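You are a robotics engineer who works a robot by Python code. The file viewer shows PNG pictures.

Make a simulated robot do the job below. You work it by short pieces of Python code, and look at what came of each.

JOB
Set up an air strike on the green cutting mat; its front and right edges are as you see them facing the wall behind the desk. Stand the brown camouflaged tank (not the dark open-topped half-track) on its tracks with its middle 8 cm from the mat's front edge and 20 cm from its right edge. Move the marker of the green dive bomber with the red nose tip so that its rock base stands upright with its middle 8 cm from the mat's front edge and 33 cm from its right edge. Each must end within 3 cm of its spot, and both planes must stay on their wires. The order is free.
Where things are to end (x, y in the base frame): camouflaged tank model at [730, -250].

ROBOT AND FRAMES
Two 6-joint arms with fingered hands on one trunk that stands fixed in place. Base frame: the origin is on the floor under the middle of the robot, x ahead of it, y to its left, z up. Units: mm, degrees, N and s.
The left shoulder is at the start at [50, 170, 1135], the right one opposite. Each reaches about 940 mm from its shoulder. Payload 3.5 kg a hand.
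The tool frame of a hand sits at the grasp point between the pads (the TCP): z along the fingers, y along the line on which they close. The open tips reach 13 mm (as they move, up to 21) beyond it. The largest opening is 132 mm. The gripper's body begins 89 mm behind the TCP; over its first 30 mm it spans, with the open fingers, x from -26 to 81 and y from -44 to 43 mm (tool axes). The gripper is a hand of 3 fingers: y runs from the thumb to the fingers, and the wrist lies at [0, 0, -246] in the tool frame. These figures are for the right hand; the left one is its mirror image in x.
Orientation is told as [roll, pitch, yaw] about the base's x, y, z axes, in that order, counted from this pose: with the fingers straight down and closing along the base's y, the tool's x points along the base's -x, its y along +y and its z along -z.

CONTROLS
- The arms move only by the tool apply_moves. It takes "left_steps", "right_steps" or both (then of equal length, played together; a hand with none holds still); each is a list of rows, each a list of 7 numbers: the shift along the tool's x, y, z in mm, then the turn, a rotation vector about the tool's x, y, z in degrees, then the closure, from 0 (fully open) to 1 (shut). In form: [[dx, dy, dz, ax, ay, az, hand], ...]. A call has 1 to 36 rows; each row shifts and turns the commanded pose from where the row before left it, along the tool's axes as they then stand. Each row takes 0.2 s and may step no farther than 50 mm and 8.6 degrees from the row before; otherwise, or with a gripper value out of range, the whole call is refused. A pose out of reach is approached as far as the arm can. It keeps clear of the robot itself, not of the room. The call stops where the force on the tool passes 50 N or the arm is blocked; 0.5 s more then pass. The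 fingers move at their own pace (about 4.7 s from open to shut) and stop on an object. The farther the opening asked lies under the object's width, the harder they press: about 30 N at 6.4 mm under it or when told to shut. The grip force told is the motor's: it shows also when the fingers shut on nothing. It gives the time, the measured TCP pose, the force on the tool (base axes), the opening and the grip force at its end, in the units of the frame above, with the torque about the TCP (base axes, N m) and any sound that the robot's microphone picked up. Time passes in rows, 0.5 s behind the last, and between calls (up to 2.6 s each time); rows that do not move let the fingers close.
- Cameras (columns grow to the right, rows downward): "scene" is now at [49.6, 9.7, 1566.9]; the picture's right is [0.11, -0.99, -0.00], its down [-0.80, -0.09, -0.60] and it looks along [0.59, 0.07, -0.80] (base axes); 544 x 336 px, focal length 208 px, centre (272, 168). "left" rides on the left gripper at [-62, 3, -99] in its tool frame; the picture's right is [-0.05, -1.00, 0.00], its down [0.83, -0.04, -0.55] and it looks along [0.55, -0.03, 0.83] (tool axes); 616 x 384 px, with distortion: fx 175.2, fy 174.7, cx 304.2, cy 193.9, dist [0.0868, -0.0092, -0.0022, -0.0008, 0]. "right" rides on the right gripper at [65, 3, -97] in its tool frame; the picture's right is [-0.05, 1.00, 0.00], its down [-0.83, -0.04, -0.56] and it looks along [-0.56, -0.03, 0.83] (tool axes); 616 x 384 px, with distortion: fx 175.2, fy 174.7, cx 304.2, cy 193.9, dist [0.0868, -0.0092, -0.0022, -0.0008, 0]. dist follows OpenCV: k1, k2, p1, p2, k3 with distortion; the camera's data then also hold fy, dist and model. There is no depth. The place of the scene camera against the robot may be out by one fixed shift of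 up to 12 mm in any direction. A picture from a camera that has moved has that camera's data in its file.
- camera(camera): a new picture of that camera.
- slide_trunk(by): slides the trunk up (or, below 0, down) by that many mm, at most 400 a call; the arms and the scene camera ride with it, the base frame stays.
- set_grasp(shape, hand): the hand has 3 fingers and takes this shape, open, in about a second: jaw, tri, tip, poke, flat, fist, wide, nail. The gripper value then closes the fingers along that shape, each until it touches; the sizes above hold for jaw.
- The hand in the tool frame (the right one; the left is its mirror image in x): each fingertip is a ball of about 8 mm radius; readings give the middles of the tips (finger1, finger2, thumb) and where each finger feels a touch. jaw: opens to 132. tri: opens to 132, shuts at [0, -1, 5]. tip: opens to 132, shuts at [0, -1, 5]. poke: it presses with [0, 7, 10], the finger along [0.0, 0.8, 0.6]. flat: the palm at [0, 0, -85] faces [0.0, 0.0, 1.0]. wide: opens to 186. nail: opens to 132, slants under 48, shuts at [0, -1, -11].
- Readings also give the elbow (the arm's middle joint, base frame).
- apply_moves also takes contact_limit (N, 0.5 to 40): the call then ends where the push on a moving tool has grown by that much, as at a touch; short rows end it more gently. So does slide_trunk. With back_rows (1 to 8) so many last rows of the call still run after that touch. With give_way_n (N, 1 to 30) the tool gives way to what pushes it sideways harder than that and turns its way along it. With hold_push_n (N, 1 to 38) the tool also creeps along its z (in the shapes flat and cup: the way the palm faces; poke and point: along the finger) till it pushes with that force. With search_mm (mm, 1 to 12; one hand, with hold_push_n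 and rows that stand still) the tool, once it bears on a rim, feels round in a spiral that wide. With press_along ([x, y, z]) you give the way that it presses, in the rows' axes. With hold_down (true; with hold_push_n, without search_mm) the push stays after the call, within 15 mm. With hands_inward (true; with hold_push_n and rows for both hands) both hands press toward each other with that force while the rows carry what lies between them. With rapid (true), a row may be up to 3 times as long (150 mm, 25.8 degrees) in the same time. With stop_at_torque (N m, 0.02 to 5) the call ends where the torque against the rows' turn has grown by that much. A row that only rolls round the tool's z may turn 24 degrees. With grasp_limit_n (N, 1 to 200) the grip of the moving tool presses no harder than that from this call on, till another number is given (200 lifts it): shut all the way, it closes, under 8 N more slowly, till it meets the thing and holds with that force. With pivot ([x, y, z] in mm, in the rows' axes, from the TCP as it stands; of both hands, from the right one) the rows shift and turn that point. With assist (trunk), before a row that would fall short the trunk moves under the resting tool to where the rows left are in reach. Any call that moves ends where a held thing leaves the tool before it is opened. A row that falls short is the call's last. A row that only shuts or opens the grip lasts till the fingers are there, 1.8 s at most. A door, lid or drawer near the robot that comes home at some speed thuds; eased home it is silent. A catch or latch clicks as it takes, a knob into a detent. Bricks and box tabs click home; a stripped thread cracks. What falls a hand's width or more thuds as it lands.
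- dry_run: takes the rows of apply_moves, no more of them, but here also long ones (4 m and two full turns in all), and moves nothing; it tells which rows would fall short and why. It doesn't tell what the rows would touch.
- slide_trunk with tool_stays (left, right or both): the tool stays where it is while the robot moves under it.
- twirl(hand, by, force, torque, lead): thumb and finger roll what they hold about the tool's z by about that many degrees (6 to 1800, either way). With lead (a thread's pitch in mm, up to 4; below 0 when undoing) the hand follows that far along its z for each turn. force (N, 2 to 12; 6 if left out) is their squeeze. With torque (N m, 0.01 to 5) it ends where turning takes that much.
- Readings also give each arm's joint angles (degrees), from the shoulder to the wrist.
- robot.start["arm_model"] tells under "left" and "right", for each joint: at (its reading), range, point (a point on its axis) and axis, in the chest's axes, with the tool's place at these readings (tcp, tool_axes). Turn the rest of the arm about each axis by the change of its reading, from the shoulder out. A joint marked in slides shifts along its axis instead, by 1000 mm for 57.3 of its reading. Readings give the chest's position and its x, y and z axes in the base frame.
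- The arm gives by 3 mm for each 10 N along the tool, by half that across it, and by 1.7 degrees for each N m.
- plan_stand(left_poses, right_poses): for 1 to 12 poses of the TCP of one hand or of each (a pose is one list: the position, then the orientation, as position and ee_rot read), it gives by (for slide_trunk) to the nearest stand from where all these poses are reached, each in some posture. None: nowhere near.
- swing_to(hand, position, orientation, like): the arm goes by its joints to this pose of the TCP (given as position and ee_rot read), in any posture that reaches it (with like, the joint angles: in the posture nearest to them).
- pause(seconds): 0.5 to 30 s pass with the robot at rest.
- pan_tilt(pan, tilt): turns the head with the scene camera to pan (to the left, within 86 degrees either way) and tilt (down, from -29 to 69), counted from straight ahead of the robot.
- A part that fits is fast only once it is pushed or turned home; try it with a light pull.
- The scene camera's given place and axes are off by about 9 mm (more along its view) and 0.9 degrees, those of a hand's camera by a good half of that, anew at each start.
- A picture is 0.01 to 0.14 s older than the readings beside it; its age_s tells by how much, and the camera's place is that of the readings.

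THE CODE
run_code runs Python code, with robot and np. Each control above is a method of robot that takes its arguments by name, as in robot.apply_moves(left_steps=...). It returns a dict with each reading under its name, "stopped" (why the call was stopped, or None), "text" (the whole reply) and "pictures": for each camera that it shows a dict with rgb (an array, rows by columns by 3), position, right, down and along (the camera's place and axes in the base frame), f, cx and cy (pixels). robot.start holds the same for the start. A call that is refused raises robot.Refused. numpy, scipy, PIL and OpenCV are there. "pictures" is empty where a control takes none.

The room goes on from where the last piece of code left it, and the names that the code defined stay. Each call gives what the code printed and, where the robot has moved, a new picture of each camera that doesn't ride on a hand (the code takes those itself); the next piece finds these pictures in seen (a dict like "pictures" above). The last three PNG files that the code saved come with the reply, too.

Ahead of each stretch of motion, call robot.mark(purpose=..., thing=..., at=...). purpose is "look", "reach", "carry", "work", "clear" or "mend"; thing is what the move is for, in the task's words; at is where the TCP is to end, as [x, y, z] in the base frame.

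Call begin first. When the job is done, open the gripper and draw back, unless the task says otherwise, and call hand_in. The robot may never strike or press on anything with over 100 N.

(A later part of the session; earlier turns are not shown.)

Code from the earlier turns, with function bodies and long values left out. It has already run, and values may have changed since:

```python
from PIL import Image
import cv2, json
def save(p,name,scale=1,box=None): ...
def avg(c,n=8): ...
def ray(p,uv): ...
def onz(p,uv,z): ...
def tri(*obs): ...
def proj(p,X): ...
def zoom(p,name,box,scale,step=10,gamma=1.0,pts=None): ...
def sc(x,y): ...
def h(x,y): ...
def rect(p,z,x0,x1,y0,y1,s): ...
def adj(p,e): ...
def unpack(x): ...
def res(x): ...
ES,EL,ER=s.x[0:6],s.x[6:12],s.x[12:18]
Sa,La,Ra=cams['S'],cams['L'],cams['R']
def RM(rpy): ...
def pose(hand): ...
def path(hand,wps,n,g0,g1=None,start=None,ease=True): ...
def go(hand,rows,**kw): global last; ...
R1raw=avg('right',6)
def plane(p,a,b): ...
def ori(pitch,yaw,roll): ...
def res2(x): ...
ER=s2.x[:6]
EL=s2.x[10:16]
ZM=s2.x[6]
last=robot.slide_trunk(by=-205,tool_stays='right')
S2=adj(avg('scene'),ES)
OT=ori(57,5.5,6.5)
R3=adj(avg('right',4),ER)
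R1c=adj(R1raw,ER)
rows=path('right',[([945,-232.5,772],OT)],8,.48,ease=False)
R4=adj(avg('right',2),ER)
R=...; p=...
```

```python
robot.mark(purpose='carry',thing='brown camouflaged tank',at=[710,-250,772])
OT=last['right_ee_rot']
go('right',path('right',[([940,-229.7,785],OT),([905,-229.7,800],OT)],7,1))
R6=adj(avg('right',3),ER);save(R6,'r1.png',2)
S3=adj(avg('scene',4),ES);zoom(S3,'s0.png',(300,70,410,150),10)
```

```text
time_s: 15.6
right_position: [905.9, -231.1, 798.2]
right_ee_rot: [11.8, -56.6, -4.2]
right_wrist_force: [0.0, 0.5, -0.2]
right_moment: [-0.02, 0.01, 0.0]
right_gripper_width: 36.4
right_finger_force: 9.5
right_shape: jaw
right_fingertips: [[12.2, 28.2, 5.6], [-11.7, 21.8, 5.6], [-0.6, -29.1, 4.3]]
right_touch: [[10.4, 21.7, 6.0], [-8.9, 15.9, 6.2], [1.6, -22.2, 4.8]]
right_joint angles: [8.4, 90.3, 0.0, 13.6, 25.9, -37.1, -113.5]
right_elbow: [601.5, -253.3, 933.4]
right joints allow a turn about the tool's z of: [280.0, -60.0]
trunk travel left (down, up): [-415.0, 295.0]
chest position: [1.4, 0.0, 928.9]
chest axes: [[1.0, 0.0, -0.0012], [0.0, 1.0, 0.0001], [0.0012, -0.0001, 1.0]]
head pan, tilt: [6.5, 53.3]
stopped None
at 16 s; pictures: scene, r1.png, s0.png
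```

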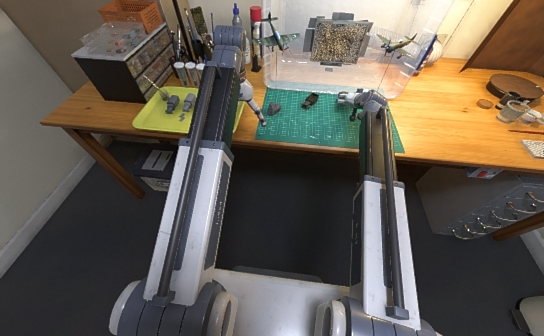

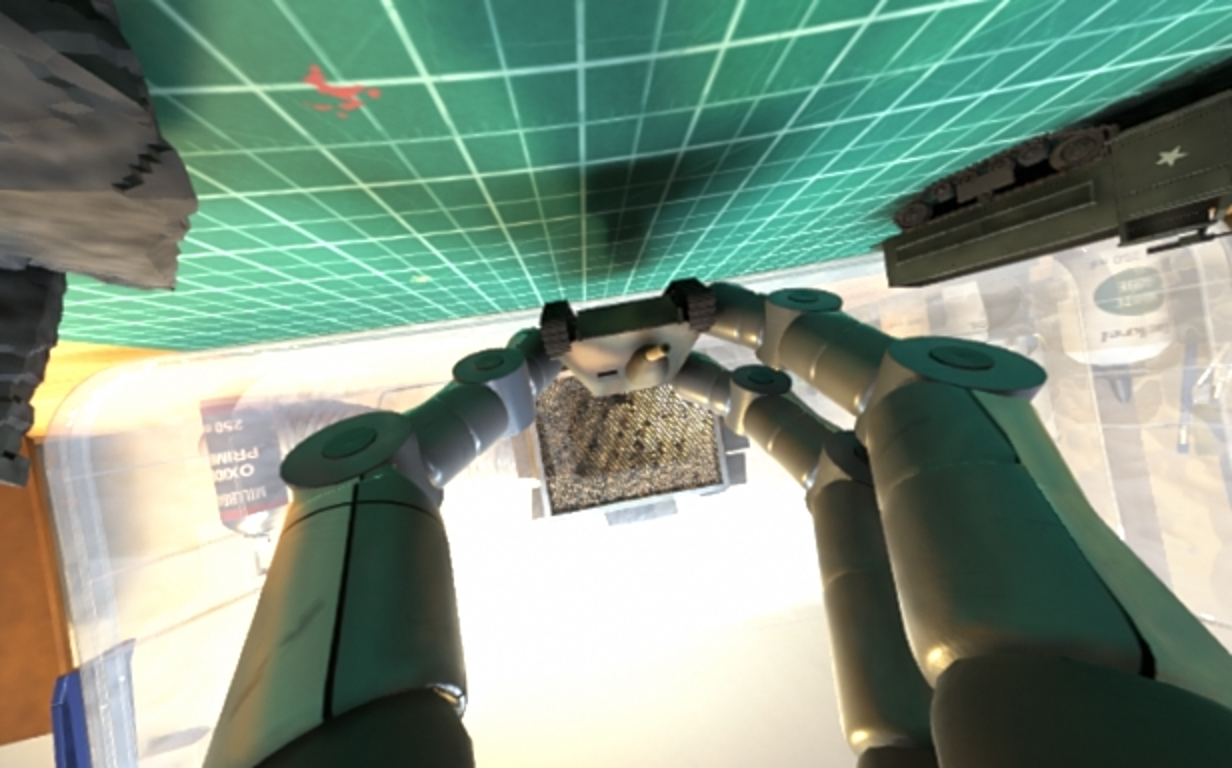

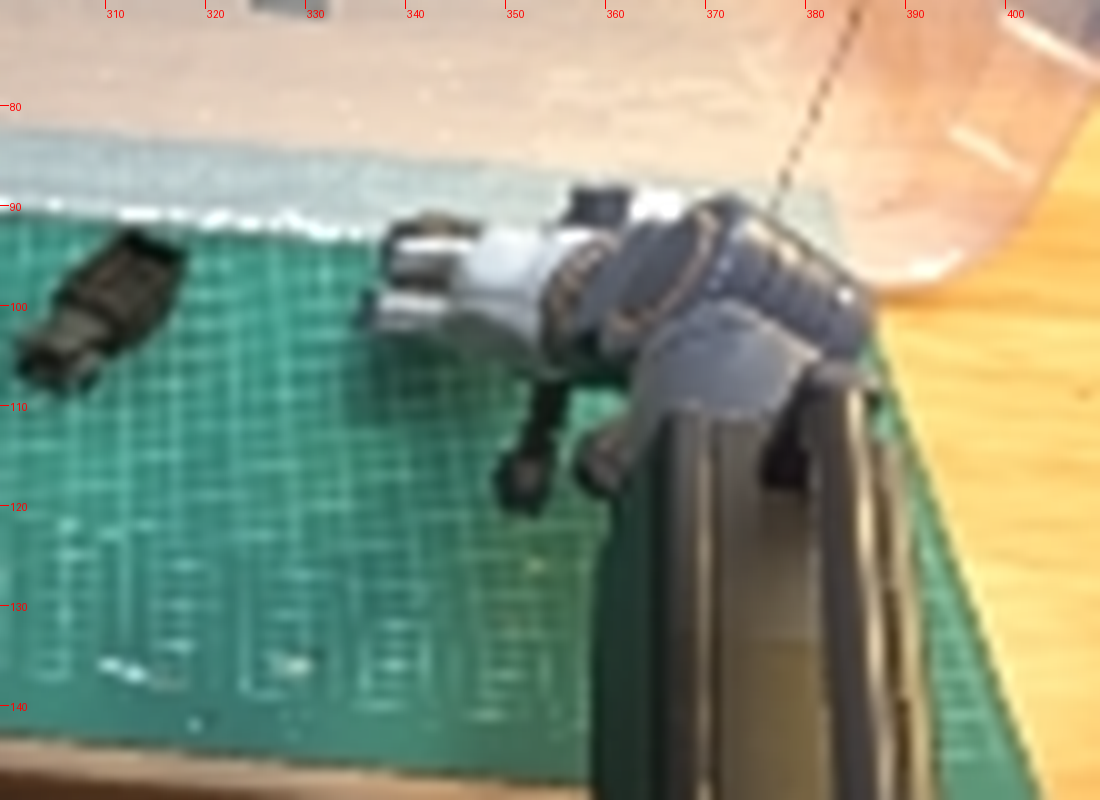

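```python
robot.mark(purpose='carry',thing='brown camouflaged tank',at=[709,-249.5,772])
rows=path('right',[([800,-234,802],OT),([725,-248,793],OT),([709,-249.5,779],OT)],12,1)
t=robot.dry_run(right_steps=rows)['text'];print(t)
if 'every row' in t:
    go('right',rows)
    p,R=pose('right')
    go('right',path('right',[([p[0],p[1],770],last['right_ee_rot'])],6,1,ease=False),contact_limit=2.5)
    R7=adj(avg('right',3),ER);save(R7,'r1.png',2)
```

```text
every row is in reach
right fingertips at the last pose, as now bent (base frame): [[704.0, -219.0, 770.0], [718.0, -226.0, 790.0], [715.0, -276.0, 775.0]]
time_s: 18.5
right_position: [709.4, -248.1, 780.5]
right_ee_rot: [11.9, -56.6, -4.2]
right_wrist_force: [-0.8, 0.7, -0.3]
right_moment: [-0.01, 0.03, 0.01]
right_gripper_width: 36.4
right_finger_force: 9.4
right_shape: jaw
right_fingertips: [[12.2, 28.2, 5.6], [-11.7, 21.8, 5.6], [-0.6, -29.1, 4.3]]
right_touch: [[11.5, 23.0, 5.3], [-8.8, 15.8, 6.2], [1.1, -22.5, 5.1]]
right_joint angles: [14.1, 88.2, 0.0, 2.8, 33.6, -38.1, -123.3]
right_elbow: [409.1, -258.0, 921.3]
right joints allow a turn about the tool's z of: [290.0, -50.0]
trunk travel left (down, up): [-415.0, 295.0]
chest position: [1.2, 0.0, 928.9]
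chest axes: [[1.0, 0.0, -0.001], [0.0, 1.0, 0.0001], [0.001, -0.0001, 1.0]]
head pan, tilt: [6.5, 53.3]
stopped None
time_s: 20.3
right_position: [711.3, -248.7, 773.0]
right_ee_rot: [11.8, -56.6, -4.2]
right_wrist_force: [0.5, 0.4, 1.2]
right_moment: [-0.01, 0.01, 0.03]
right_gripper_width: 36.4
right_finger_force: 9.3
right_shape: jaw
right_fingertips: [[12.2, 28.2, 5.6], [-11.7, 21.8, 5.6], [-0.6, -29.1, 4.3]]
right_touch: [[10.8, 21.5, 5.2], [-8.9, 15.7, 5.7], [1.3, -21.9, 4.9]]
right_joint angles: [14.1, 87.2, 0.0, 2.8, 34.3, -37.2, -124.2]
right_elbow: [406.6, -259.6, 911.4]
right joints allow a turn about the tool's z of: [290.0, -50.0]
trunk travel left (down, up): [-415.0, 295.0]
chest position: [1.2, 0.0, 928.9]
chest axes: [[1.0, 0.0, -0.0009], [0.0, 1.0, 0.0001], [0.0009, -0.0001, 1.0]]
head pan, tilt: [6.5, 53.3]
stopped in row 6 (right hand): the force on the tool changed by as much as was asked; the commanded pose now lies on the row's line, as far along as the tool got
stopped stopped in row 6 (right hand): the force on the tool changed by as much as was asked; the commanded pose now lies on the row's line, as far along as the tool got
at 20 s; pictures: scene, r1.png
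```

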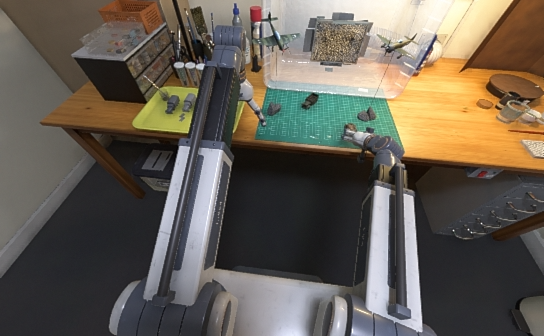

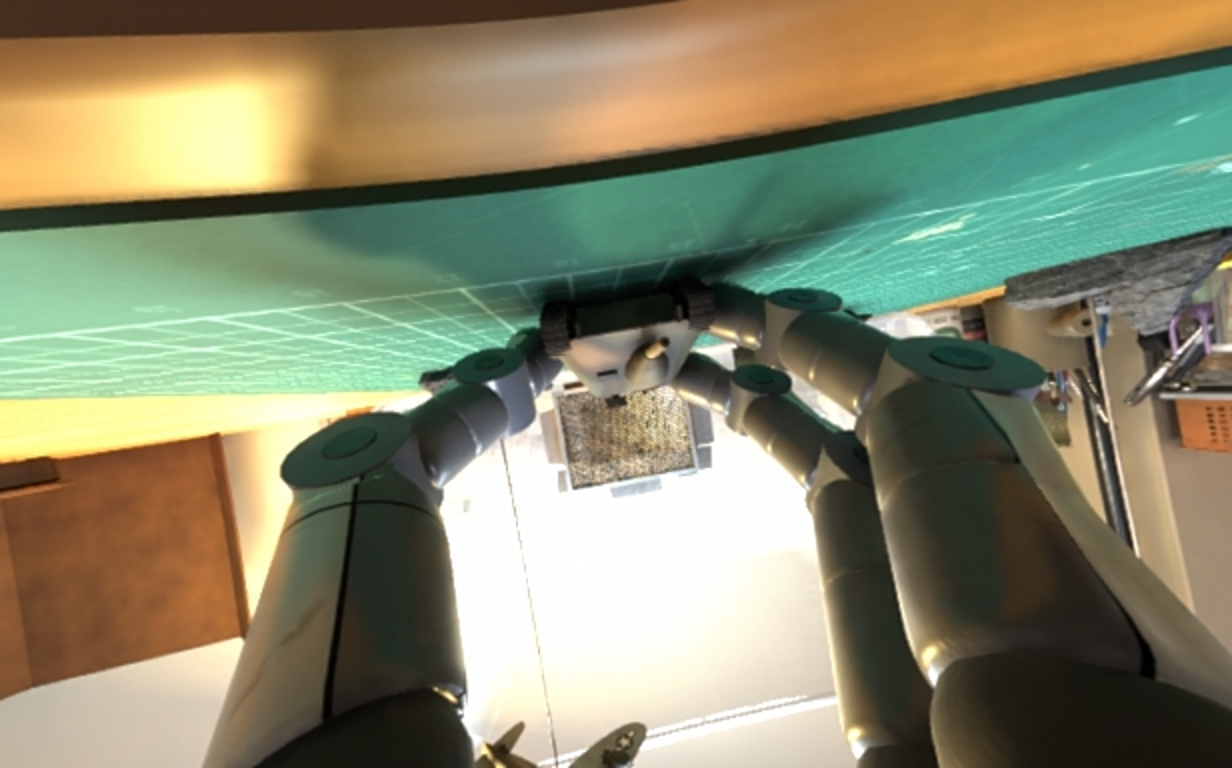

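```python
robot.mark(purpose='clear',thing='brown camouflaged tank',at=[610,-350,890])
rows=[[0,0,0,0,0,0,.47]]+path('right',[([685,-252,812],ori(54,5.5,6)),([610,-350,890],ori(35,5,0))],11,.47)
t=robot.dry_run(right_steps=rows)['text'];print(t)
if 'every row' in t:
    go('right',rows)
    R8=adj(avg('right',6),ER);save(R8,'r1.png',2)
    S4=adj(avg('scene',8),ES);zoom(S4,'s0.png',(245,5,415,160),7)
```

```text
every row is in reach
right fingertips at the last pose, as now bent (base frame): [[598.0, -322.0, 878.0], [618.0, -326.0, 892.0], [612.0, -378.0, 886.0]]
time_s: 24.7
right_position: [606.7, -348.4, 888.7]
right_ee_rot: [0.1, -34.8, 4.8]
right_wrist_force: [0.0, 0.2, 0.1]
right_moment: [-0.03, 0.0, 0.0]
right_gripper_width: 69.5
right_finger_force: 0.1
right_shape: jaw
right_fingertips: [[12.7, 42.1, 4.7], [-11.1, 43.0, 5.0], [-0.4, -44.2, 4.9]]
right_joint angles: [24.6, 109.6, 0.0, 3.7, 16.6, -78.7, -118.1]
right_elbow: [381.4, -318.7, 1059.2]
right joints allow a turn about the tool's z of: [290.0, -50.0]
trunk travel left (down, up): [-415.0, 295.0]
chest position: [1.2, -0.1, 928.9]
chest axes: [[1.0, 0.0, -0.0009], [0.0, 1.0, 0.0002], [0.0009, -0.0002, 1.0]]
head pan, tilt: [6.5, 53.3]
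stopped None
at 25 s; pictures: scene, r1.png, s0.png
```

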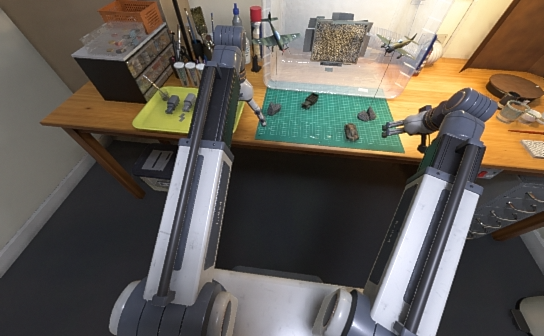

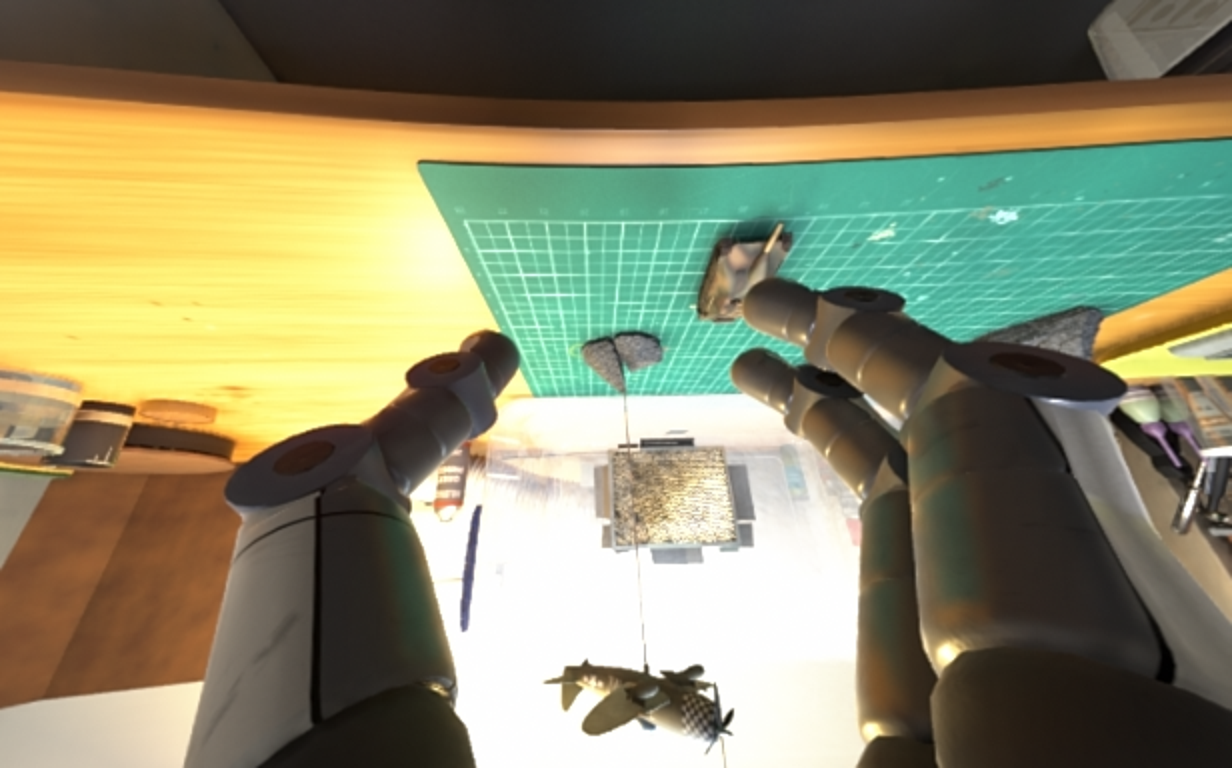

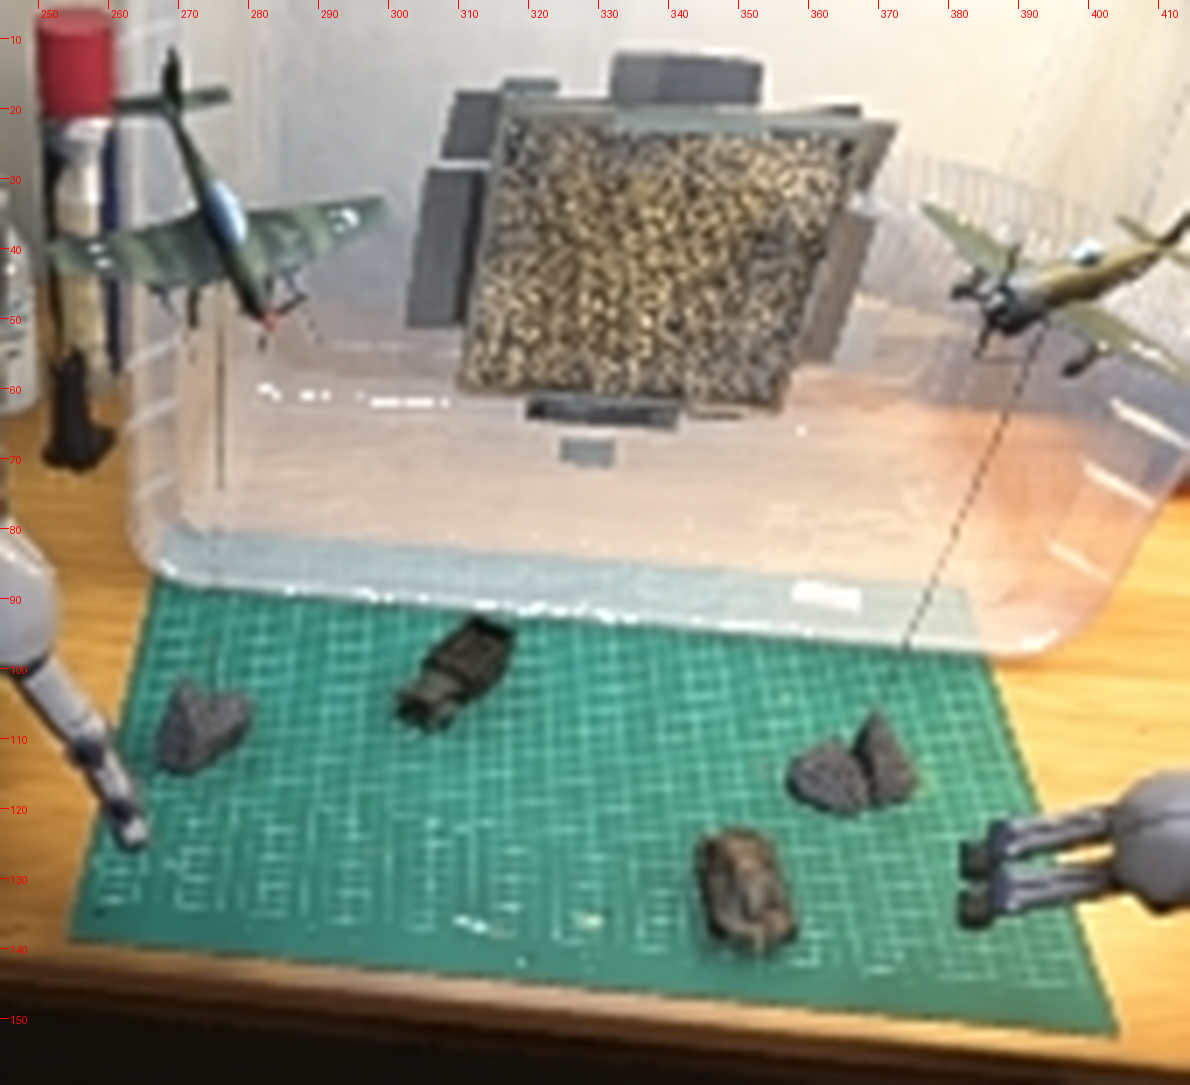

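```python
print('FR',onz(S4,(404.3,152.3),ZM),onz(R8,h(417,161),ZM),'FL',onz(S4,(254.3,138.5),ZM))
print('tank',onz(S4,(350.8,131.5),ZM+16))
for n,a,b in [('can',(275,89),(276.7,35)),('nose',(280.3,102),(283,50.7)),('tail',(268.7,70.5),(269,11.5)),('lw',(254.5,95),(251.5,40.7)),('rw',(294.5,86.5),(299.7,33.7)),('rock',(272.7,140.3),(273,108))]:
    print(n,tri((Sa,a),(S4,b)))
print('p47 far wing',tri((Sa,(357,87.3)),(S4,(376,33.5))),'nose',tri((Sa,(363,102)),(S4,(385,50)),(R8,h(733,727))))
print('rock1',onz(S4,(273,108),ZM+15))
rect(S4,ZM+10,760,920,10,170,5).save('s0.png')
zoom(R7,'r0.png',(485,95,616,215),8)
zoom(R8,'r1.png',(470,130,600,215),8)
```

```text
FR [ 646.85 -449.3   751.32] [ 650.79 -447.59  751.32] FL [648.96 151.67 751.32]
tank [ 723.48 -244.84  767.32]
can (array([ 837.8,   86.9, 1070.8]), [1.2, 1.2])
nose (array([ 793.4,   59.4, 1040.3]), [0.8, 0.8])
tail (array([ 888.1,  119.8, 1122.3]), [1.2, 1.2])
lw (array([ 788.9,  166.5, 1067.7]), [1.3, 1.3])
rw (array([ 878.2,    7.3, 1063.9]), [0.2, 0.2])
rock (array([819. ,  93.3, 782. ]), [0.2, 0.2])
p47 far wing (array([ 893.4, -257.7, 1072. ]), [1.0, 1.0]) nose (array([ 808.7, -275.6, 1056.6]), [2.8, 2.0, 2.8])
rock1 [839.71  95.7  766.32]
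at 25 s; pictures: s0.png, r0.png, r1.png
```

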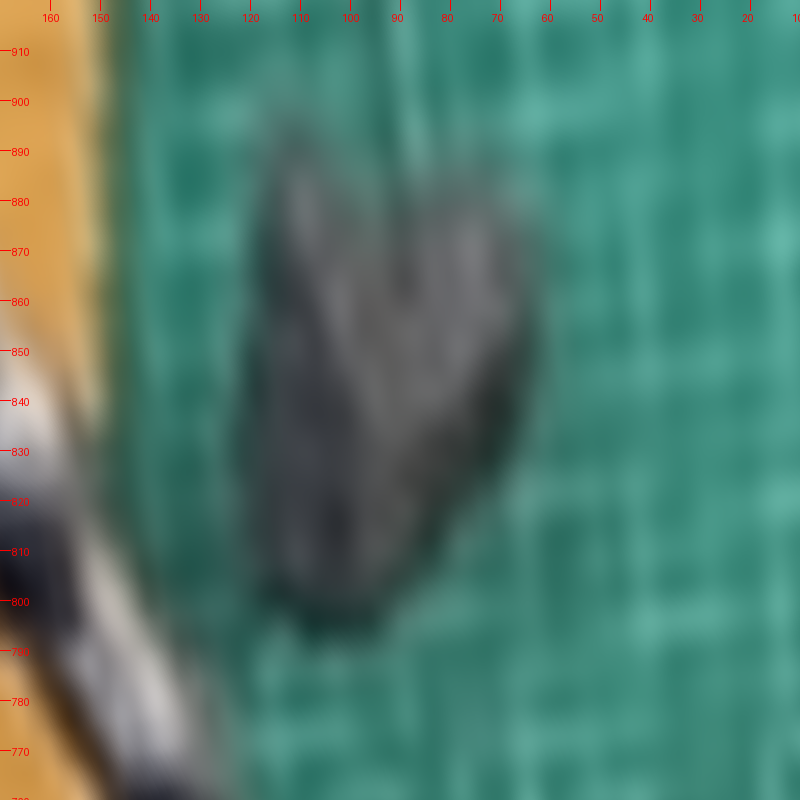

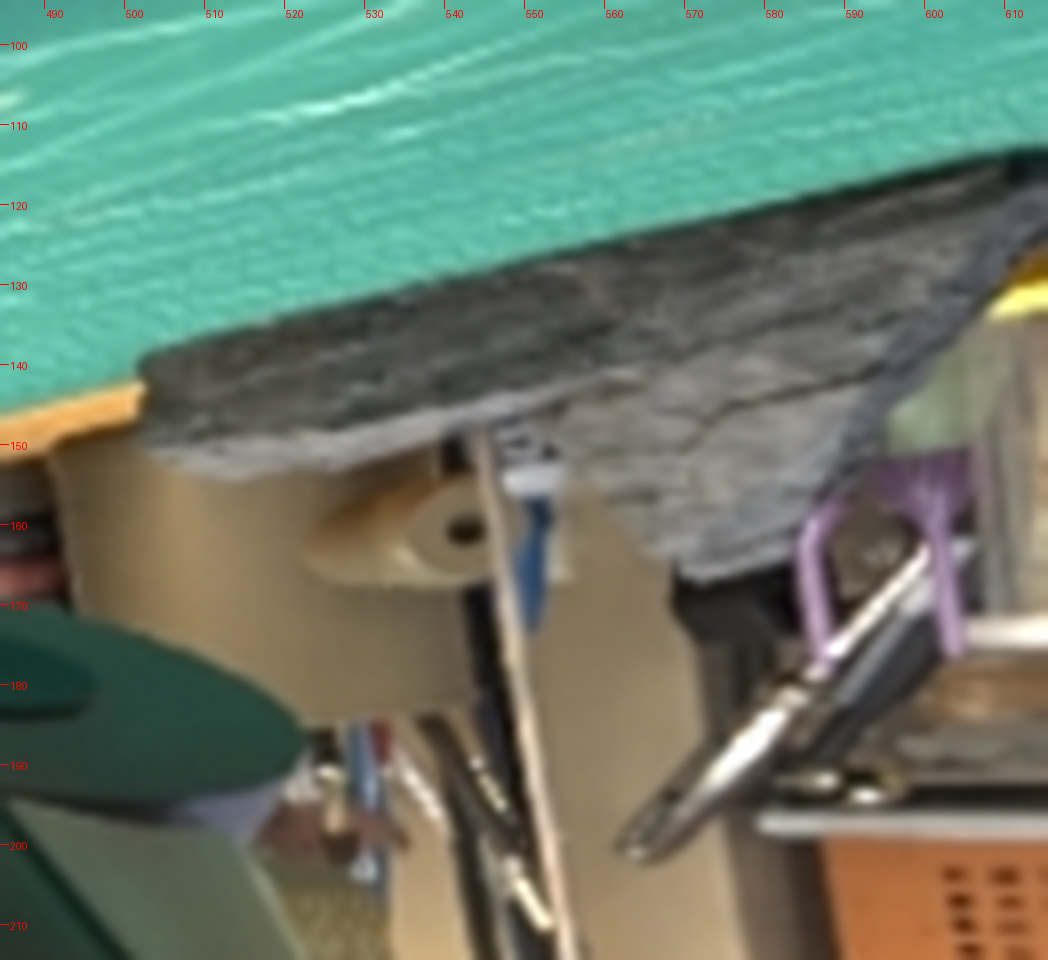

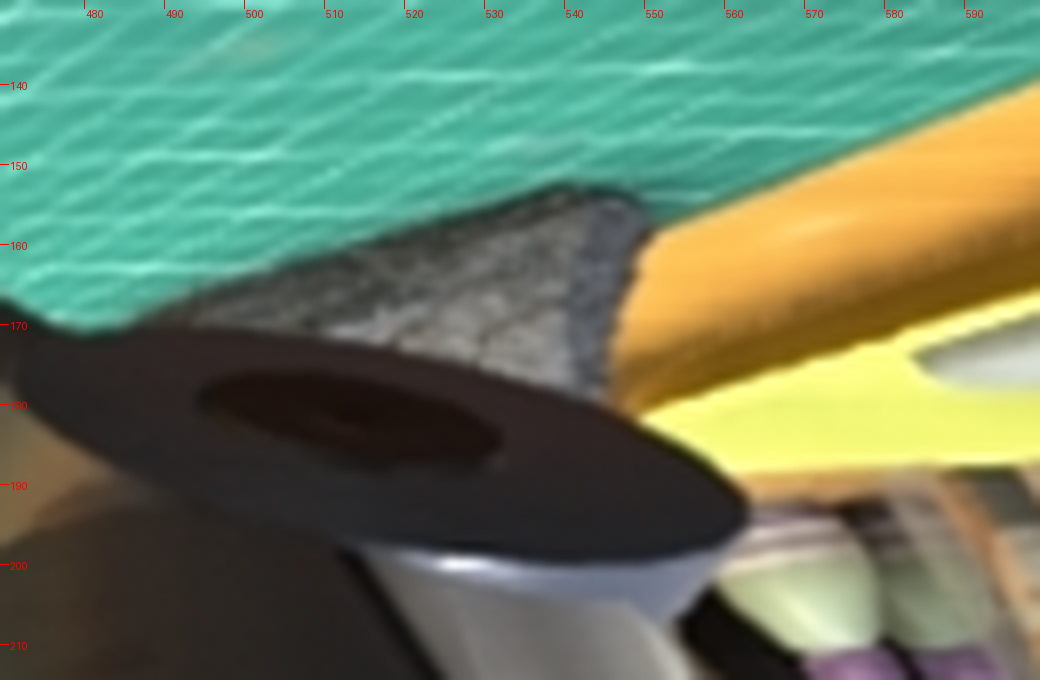

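```python
robot.mark(purpose='reach',thing='rock base of the green dive bomber marker',at=[775,110,820])
rows=path('left',[([775,110,820],ori(55,-15,0))],13,0,.25)
t=robot.dry_run(left_steps=rows)['text'];print(t)
if 'every row' in t:
    go('left',rows)
    L1raw=avg('left',8);L1=adj(L1raw,EL);save(L1,'l1.png',2);pL1,RL1=pose('left');tipsL1=np.array(last['left_fingertips'])
    rect(L1,ZM,740,940,0,200,5).save('l0.png')
    u,v=proj(L1,[835,93,765]);zoom(L1,'l2.png',(int(u)-60,int(v)-60,int(u)+60,int(v)+60),9,gamma=.8)
```

```text
every row is in reach
left fingertips at the last pose, as now bent (base frame): [[804.0, 178.0, 829.0], [790.0, 181.0, 809.0], [757.0, 36.0, 819.0]]
time_s: 28.5
left_position: [774.0, 108.8, 821.9]
left_ee_rot: [0.1, -54.8, -15.3]
left_wrist_force: [0.4, 0.2, -0.6]
left_moment: [-0.01, 0.0, -0.02]
left_gripper_width: 97.3
left_finger_force: 0.1
left_shape: jaw
left_fingertips: [[-12.4, 57.2, 5.1], [11.9, 56.1, 5.3], [0.0, -59.3, 4.3]]
left_joint angles: [-1.0, 93.8, 0.0, 6.3, 17.7, -41.0, 68.1]
left_elbow: [477.4, 160.9, 956.3]
left joints allow a turn about the tool's z of: [240.0, -100.0]
trunk travel left (down, up): [-415.0, 295.0]
chest position: [1.2, -0.1, 928.9]
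chest axes: [[1.0, 0.0, -0.0009], [0.0, 1.0, 0.0003], [0.0009, -0.0003, 1.0]]
head pan, tilt: [6.5, 53.3]
stopped None
at 28 s; pictures: scene, l1.png, l0.png, l2.png
```

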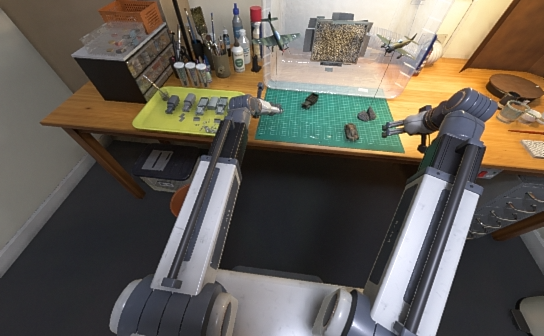

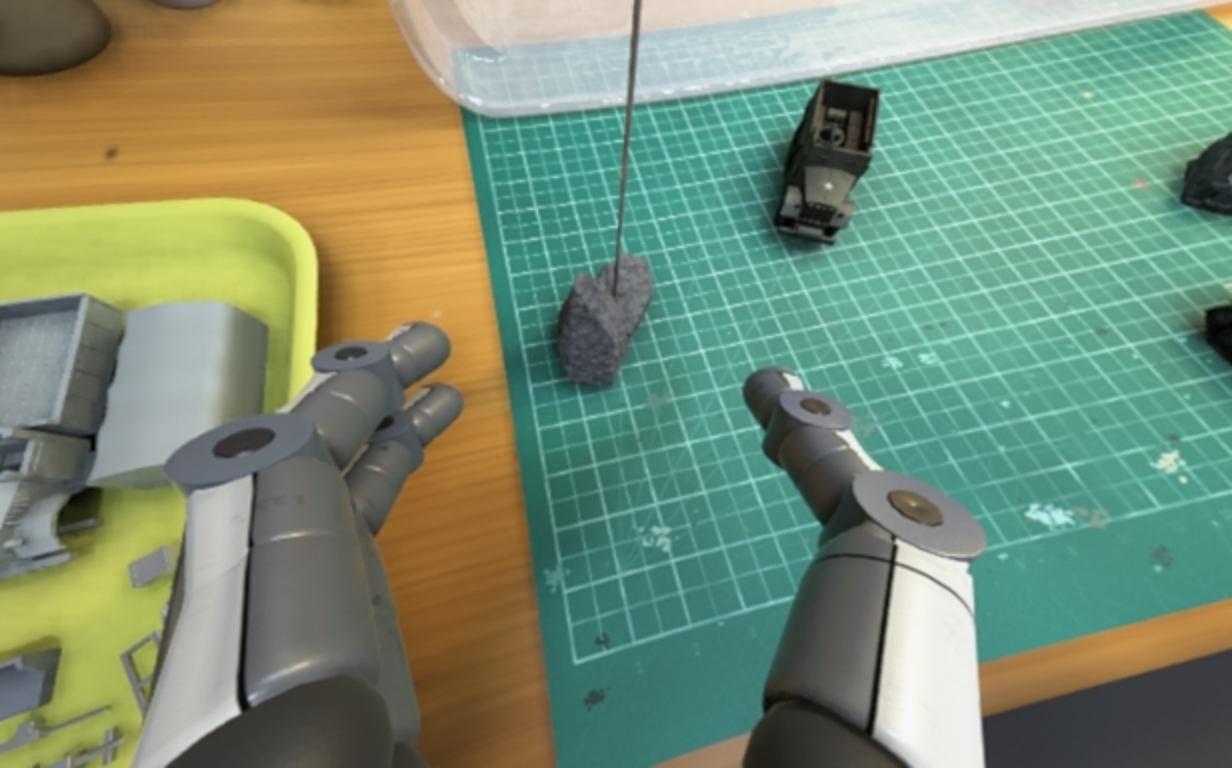

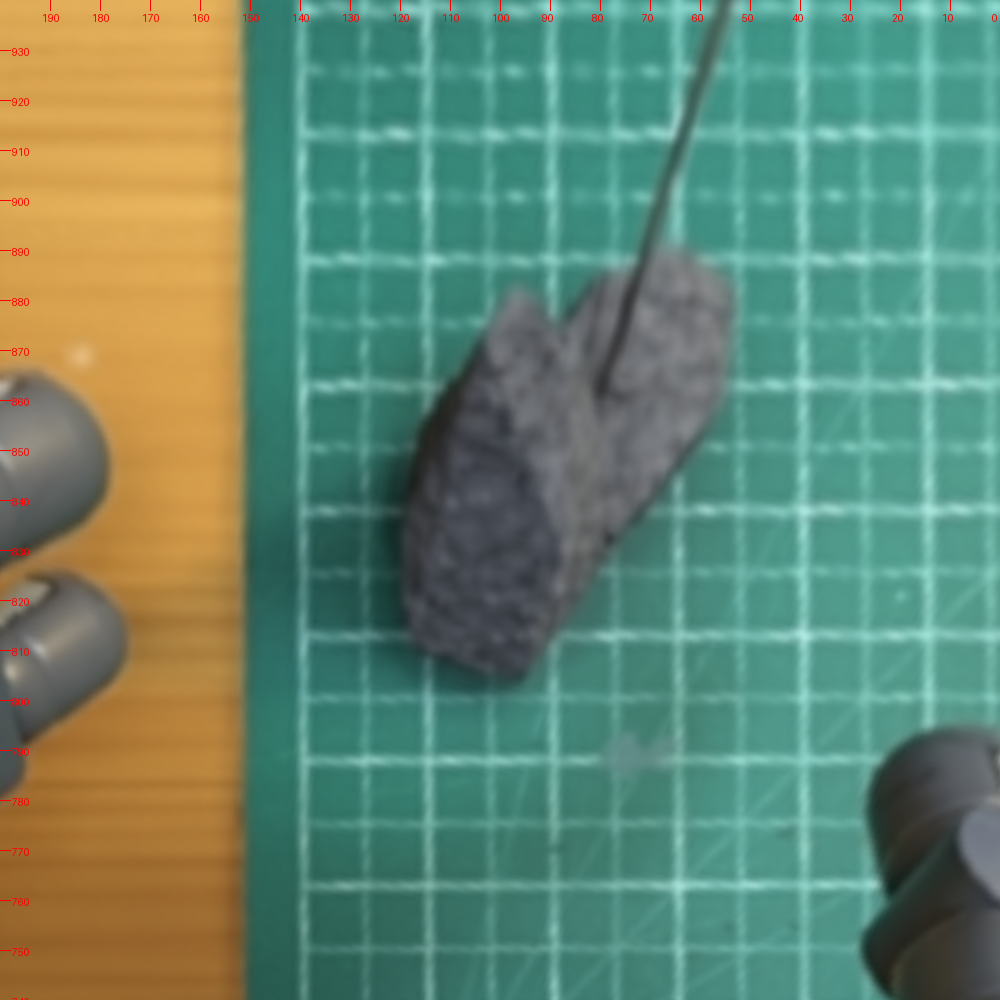

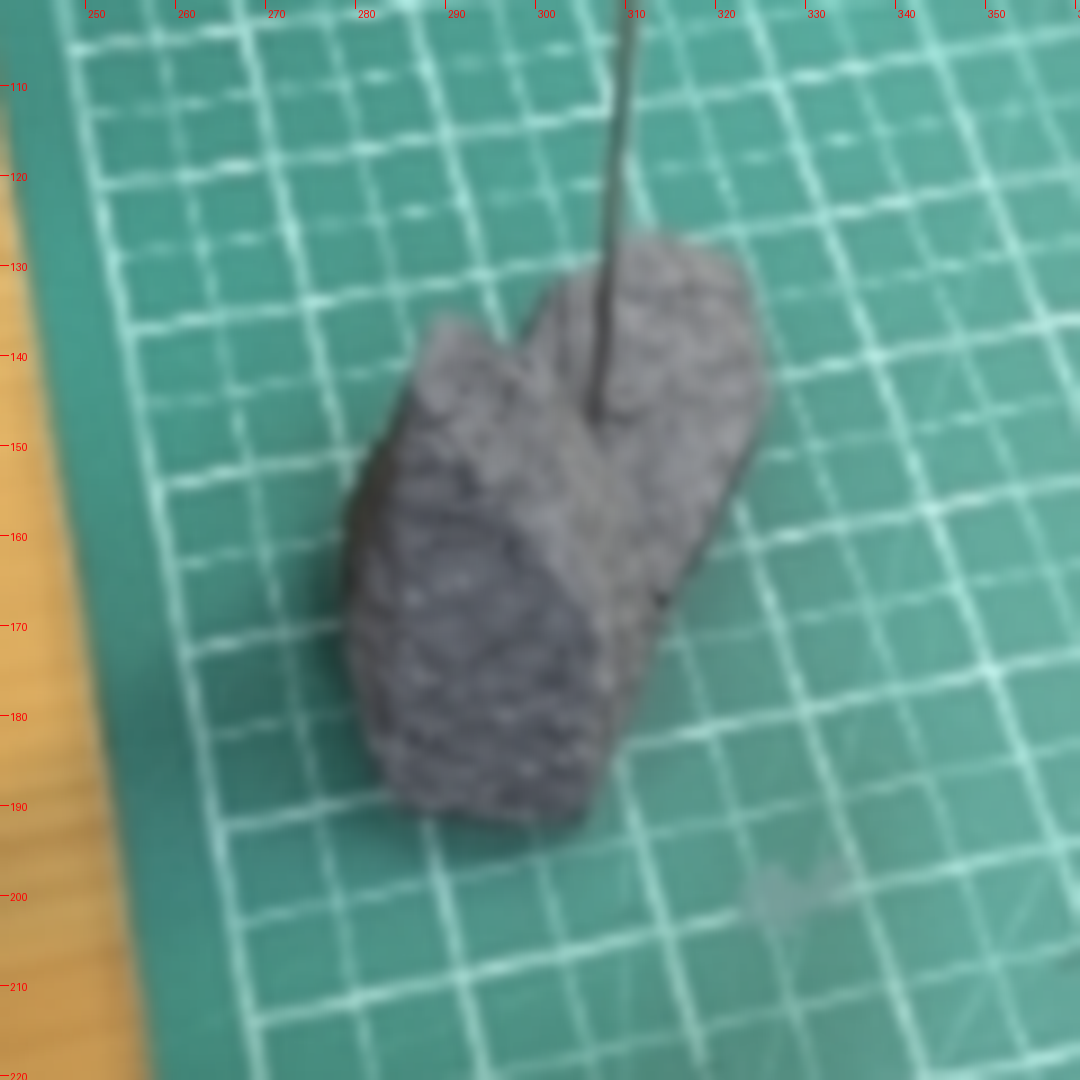

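```python
def virt(p,C,half=55,s=5.5,gamma=.75):
    C=np.array(C,float);a=C-p['position'];a/=np.linalg.norm(a)
    r=np.cross(a,[0,0,1]);r/=np.linalg.norm(r);dn=np.cross(a,r)
    g=np.arange(-half,half,1/s);U,V=np.meshgrid(g,g)
    uv=proj(p,C+U[...,None]*r+V[...,None]*dn)
    im=cv2.remap(np.asarray(p['rgb']).astype(np.float32),uv[0].astype(np.float32),uv[1].astype(np.float32),cv2.INTER_CUBIC)
    return Image.fromarray((np.clip(im/255,0,1)**gamma*255).astype(np.uint8))
C=[840,90,770]
S5=adj(avg('scene',6),ES)
im=Image.new('RGB',(1815,1210))
for i,p in enumerate([R7,R1c,R8,L1,S4,Sa]): im.paste(virt(p,C),(605*(i%3),605*(i//3)))
im.save('l0.png')
print('wire foot',tri((L1,(306.5,147)),(R7,(544,147))))
print('peak far',tri((L1,(290,135.5)),(R7,(570.5,167))))
print('peak near',tri((L1,(286.5,145)),(R7,(583,165))))
print('front R bottom',tri((L1,(304.5,192)),(R8,(540,153)),(R7,(610,114))))
print('ridge mid',tri((L1,(307,173)),(R7,(602,129))))
print('slab far R',tri((L1,(322.5,129.5)),(R7,(502,147))))
print('slab far',tri((L1,(312,126)),(R7,(513,154))))
print('notch',tri((L1,(314,167)),(R7,(561,135))))
```

```text
wire foot (array([845.8,  85.2, 773.8]), [0.0, 0.0])
peak far (array([838.2, 103.5, 805.6]), [0.2, 0.2])
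peak near (array([830.7, 108. , 804.5]), [0.9, 0.9])
front R bottom (array([803.7,  96.8, 751.7]), [0.3, 0.4, 0.6])
ridge mid (array([812.7,  93.8, 768.1]), [5.3, 5.3])
slab far R (array([870.7,  59.7, 763.8]), [1.9, 1.9])
slab far (array([869.1,  73.5, 776.1]), [0.5, 0.5])
notch (array([826.9,  80.5, 762.7]), [0.5, 0.5])
at 28 s; pictures: l0.png
```

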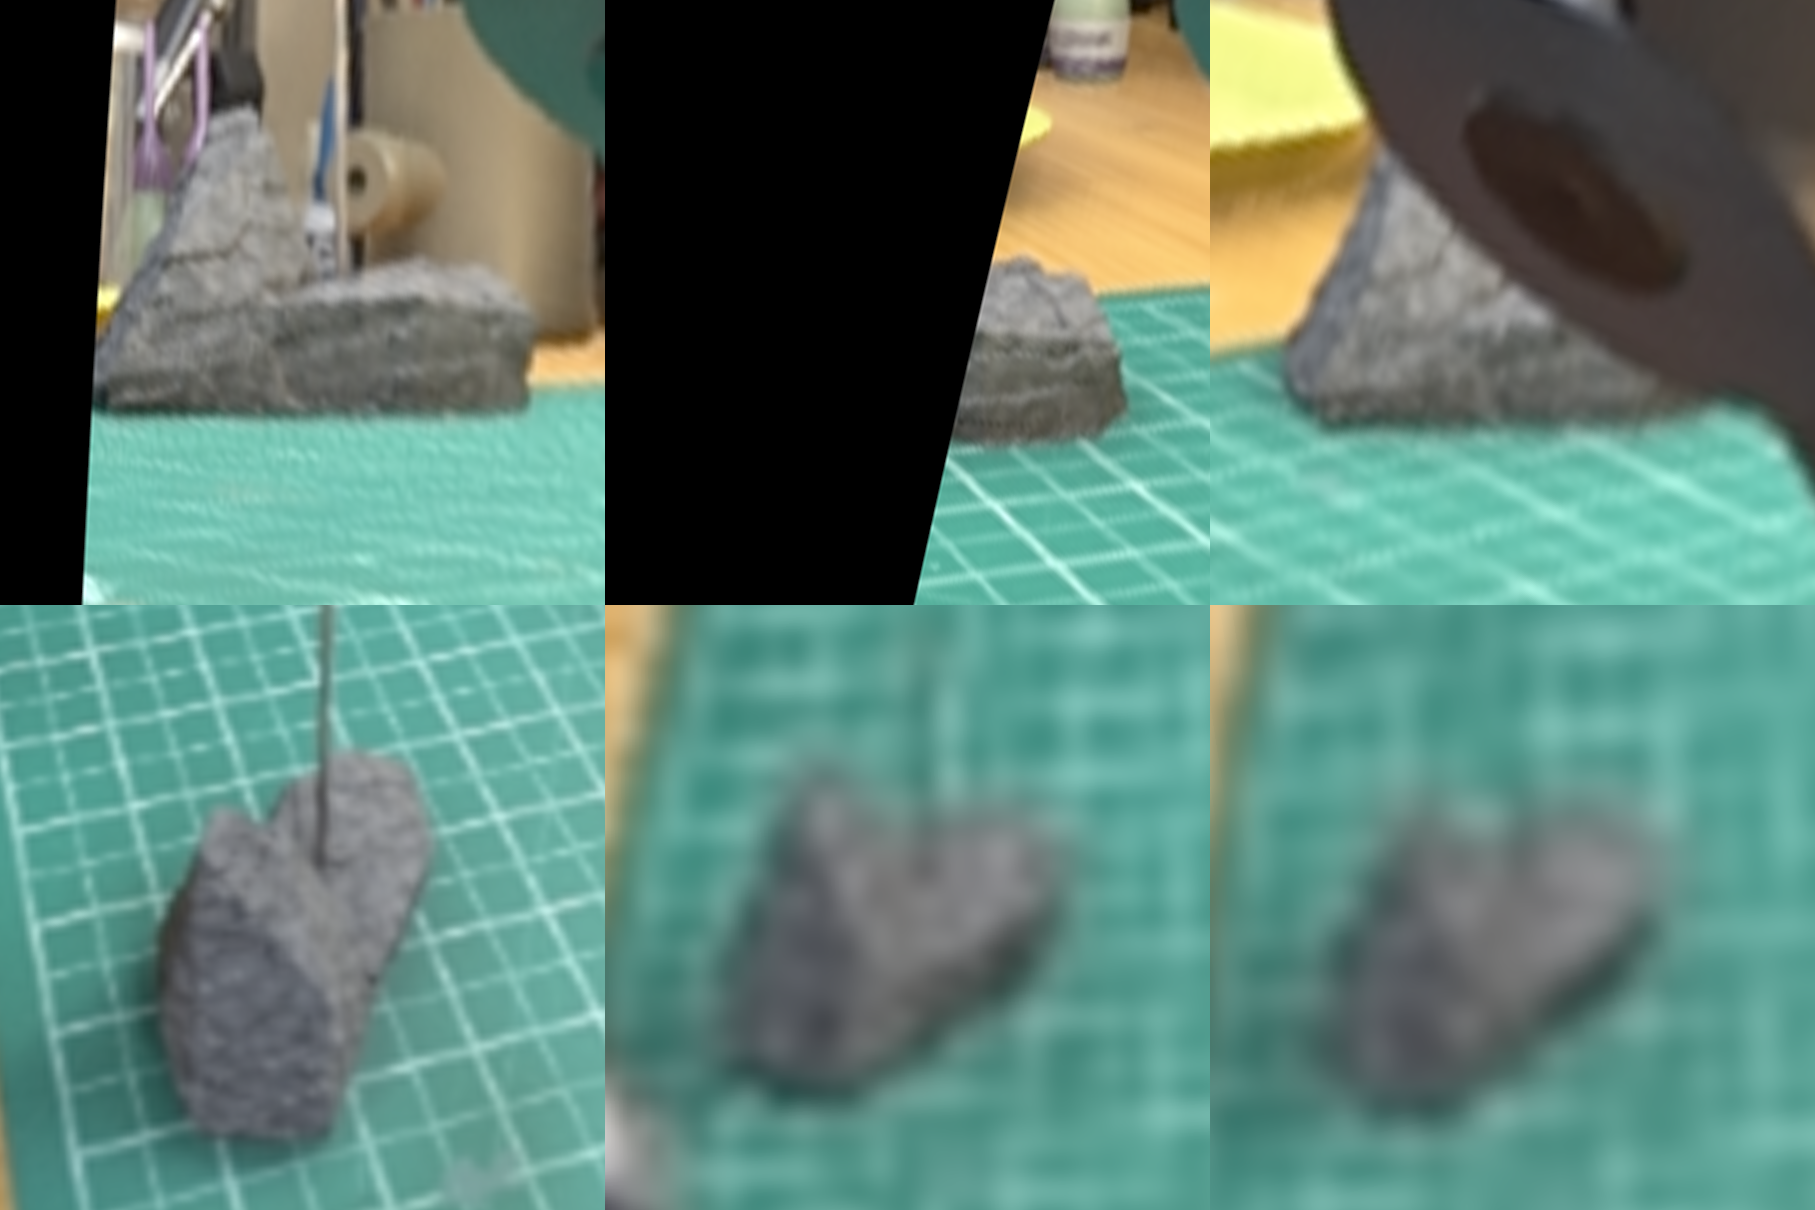

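```python
OM=ori(58,-30,5)
robot.mark(purpose='reach',thing='rock base of the green dive bomber marker',at=[826,103,773])
rows=path('left',[([808,113.5,790],OM)],7,.25,.47)
t=robot.dry_run(left_steps=rows)['text'];print(t)
print(robot.dry_run(left_steps=path('left',[([826,103,773],OM),([790,20,795],OM),([716,-107,773],OM)],20,.47))['text'])
if 'every row' in t:
    go('left',rows)
    L2raw=avg('left',8);L2=adj(L2raw,EL);save(L2,'l1.png',2);pL2,RL2=pose('left');tipsL2=np.array(last['left_fingertips'])
    rect(L2,ZM,770,910,30,170,7).save('l0.png')
    zoom(L2,'l2.png',(200,80,400,230),6,gamma=.8,pts=[pL2+RL2@t for t in tipsL2])
```

```text
every row is in reach
left fingertips at the last pose, as now bent (base frame): [[845.0, 157.0, 803.0], [835.0, 165.0, 782.0], [782.0, 61.0, 783.0]]
every row is in reach
left fingertips at the last pose, as now bent (base frame): [[754.0, -64.0, 786.0], [744.0, -56.0, 765.0], [690.0, -160.0, 766.0]]
time_s: 30.3
left_position: [806.8, 113.5, 790.4]
left_ee_rot: [9.2, -58.0, -37.6]
left_wrist_force: [-0.3, 0.0, 0.2]
left_moment: [0.02, 0.0, -0.03]
left_gripper_width: 69.6
left_finger_force: 0.0
left_shape: jaw
left_fingertips: [[-12.1, 43.0, 5.1], [12.3, 42.4, 4.7], [-0.1, -43.5, 4.5]]
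left_joint angles: [3.9, 89.1, 0.0, 8.6, 40.4, -42.1, 34.8]
left_elbow: [520.3, 199.7, 922.0]
left joints allow a turn about the tool's z of: [200.0, -130.0]
trunk travel left (down, up): [-415.0, 295.0]
chest position: [1.2, -0.1, 928.9]
chest axes: [[1.0, 0.0, -0.0009], [0.0, 1.0, 0.0002], [0.0009, -0.0002, 1.0]]
head pan, tilt: [6.5, 53.3]
stopped None
at 30 s; pictures: scene, l1.png, l0.png, l2.png
```

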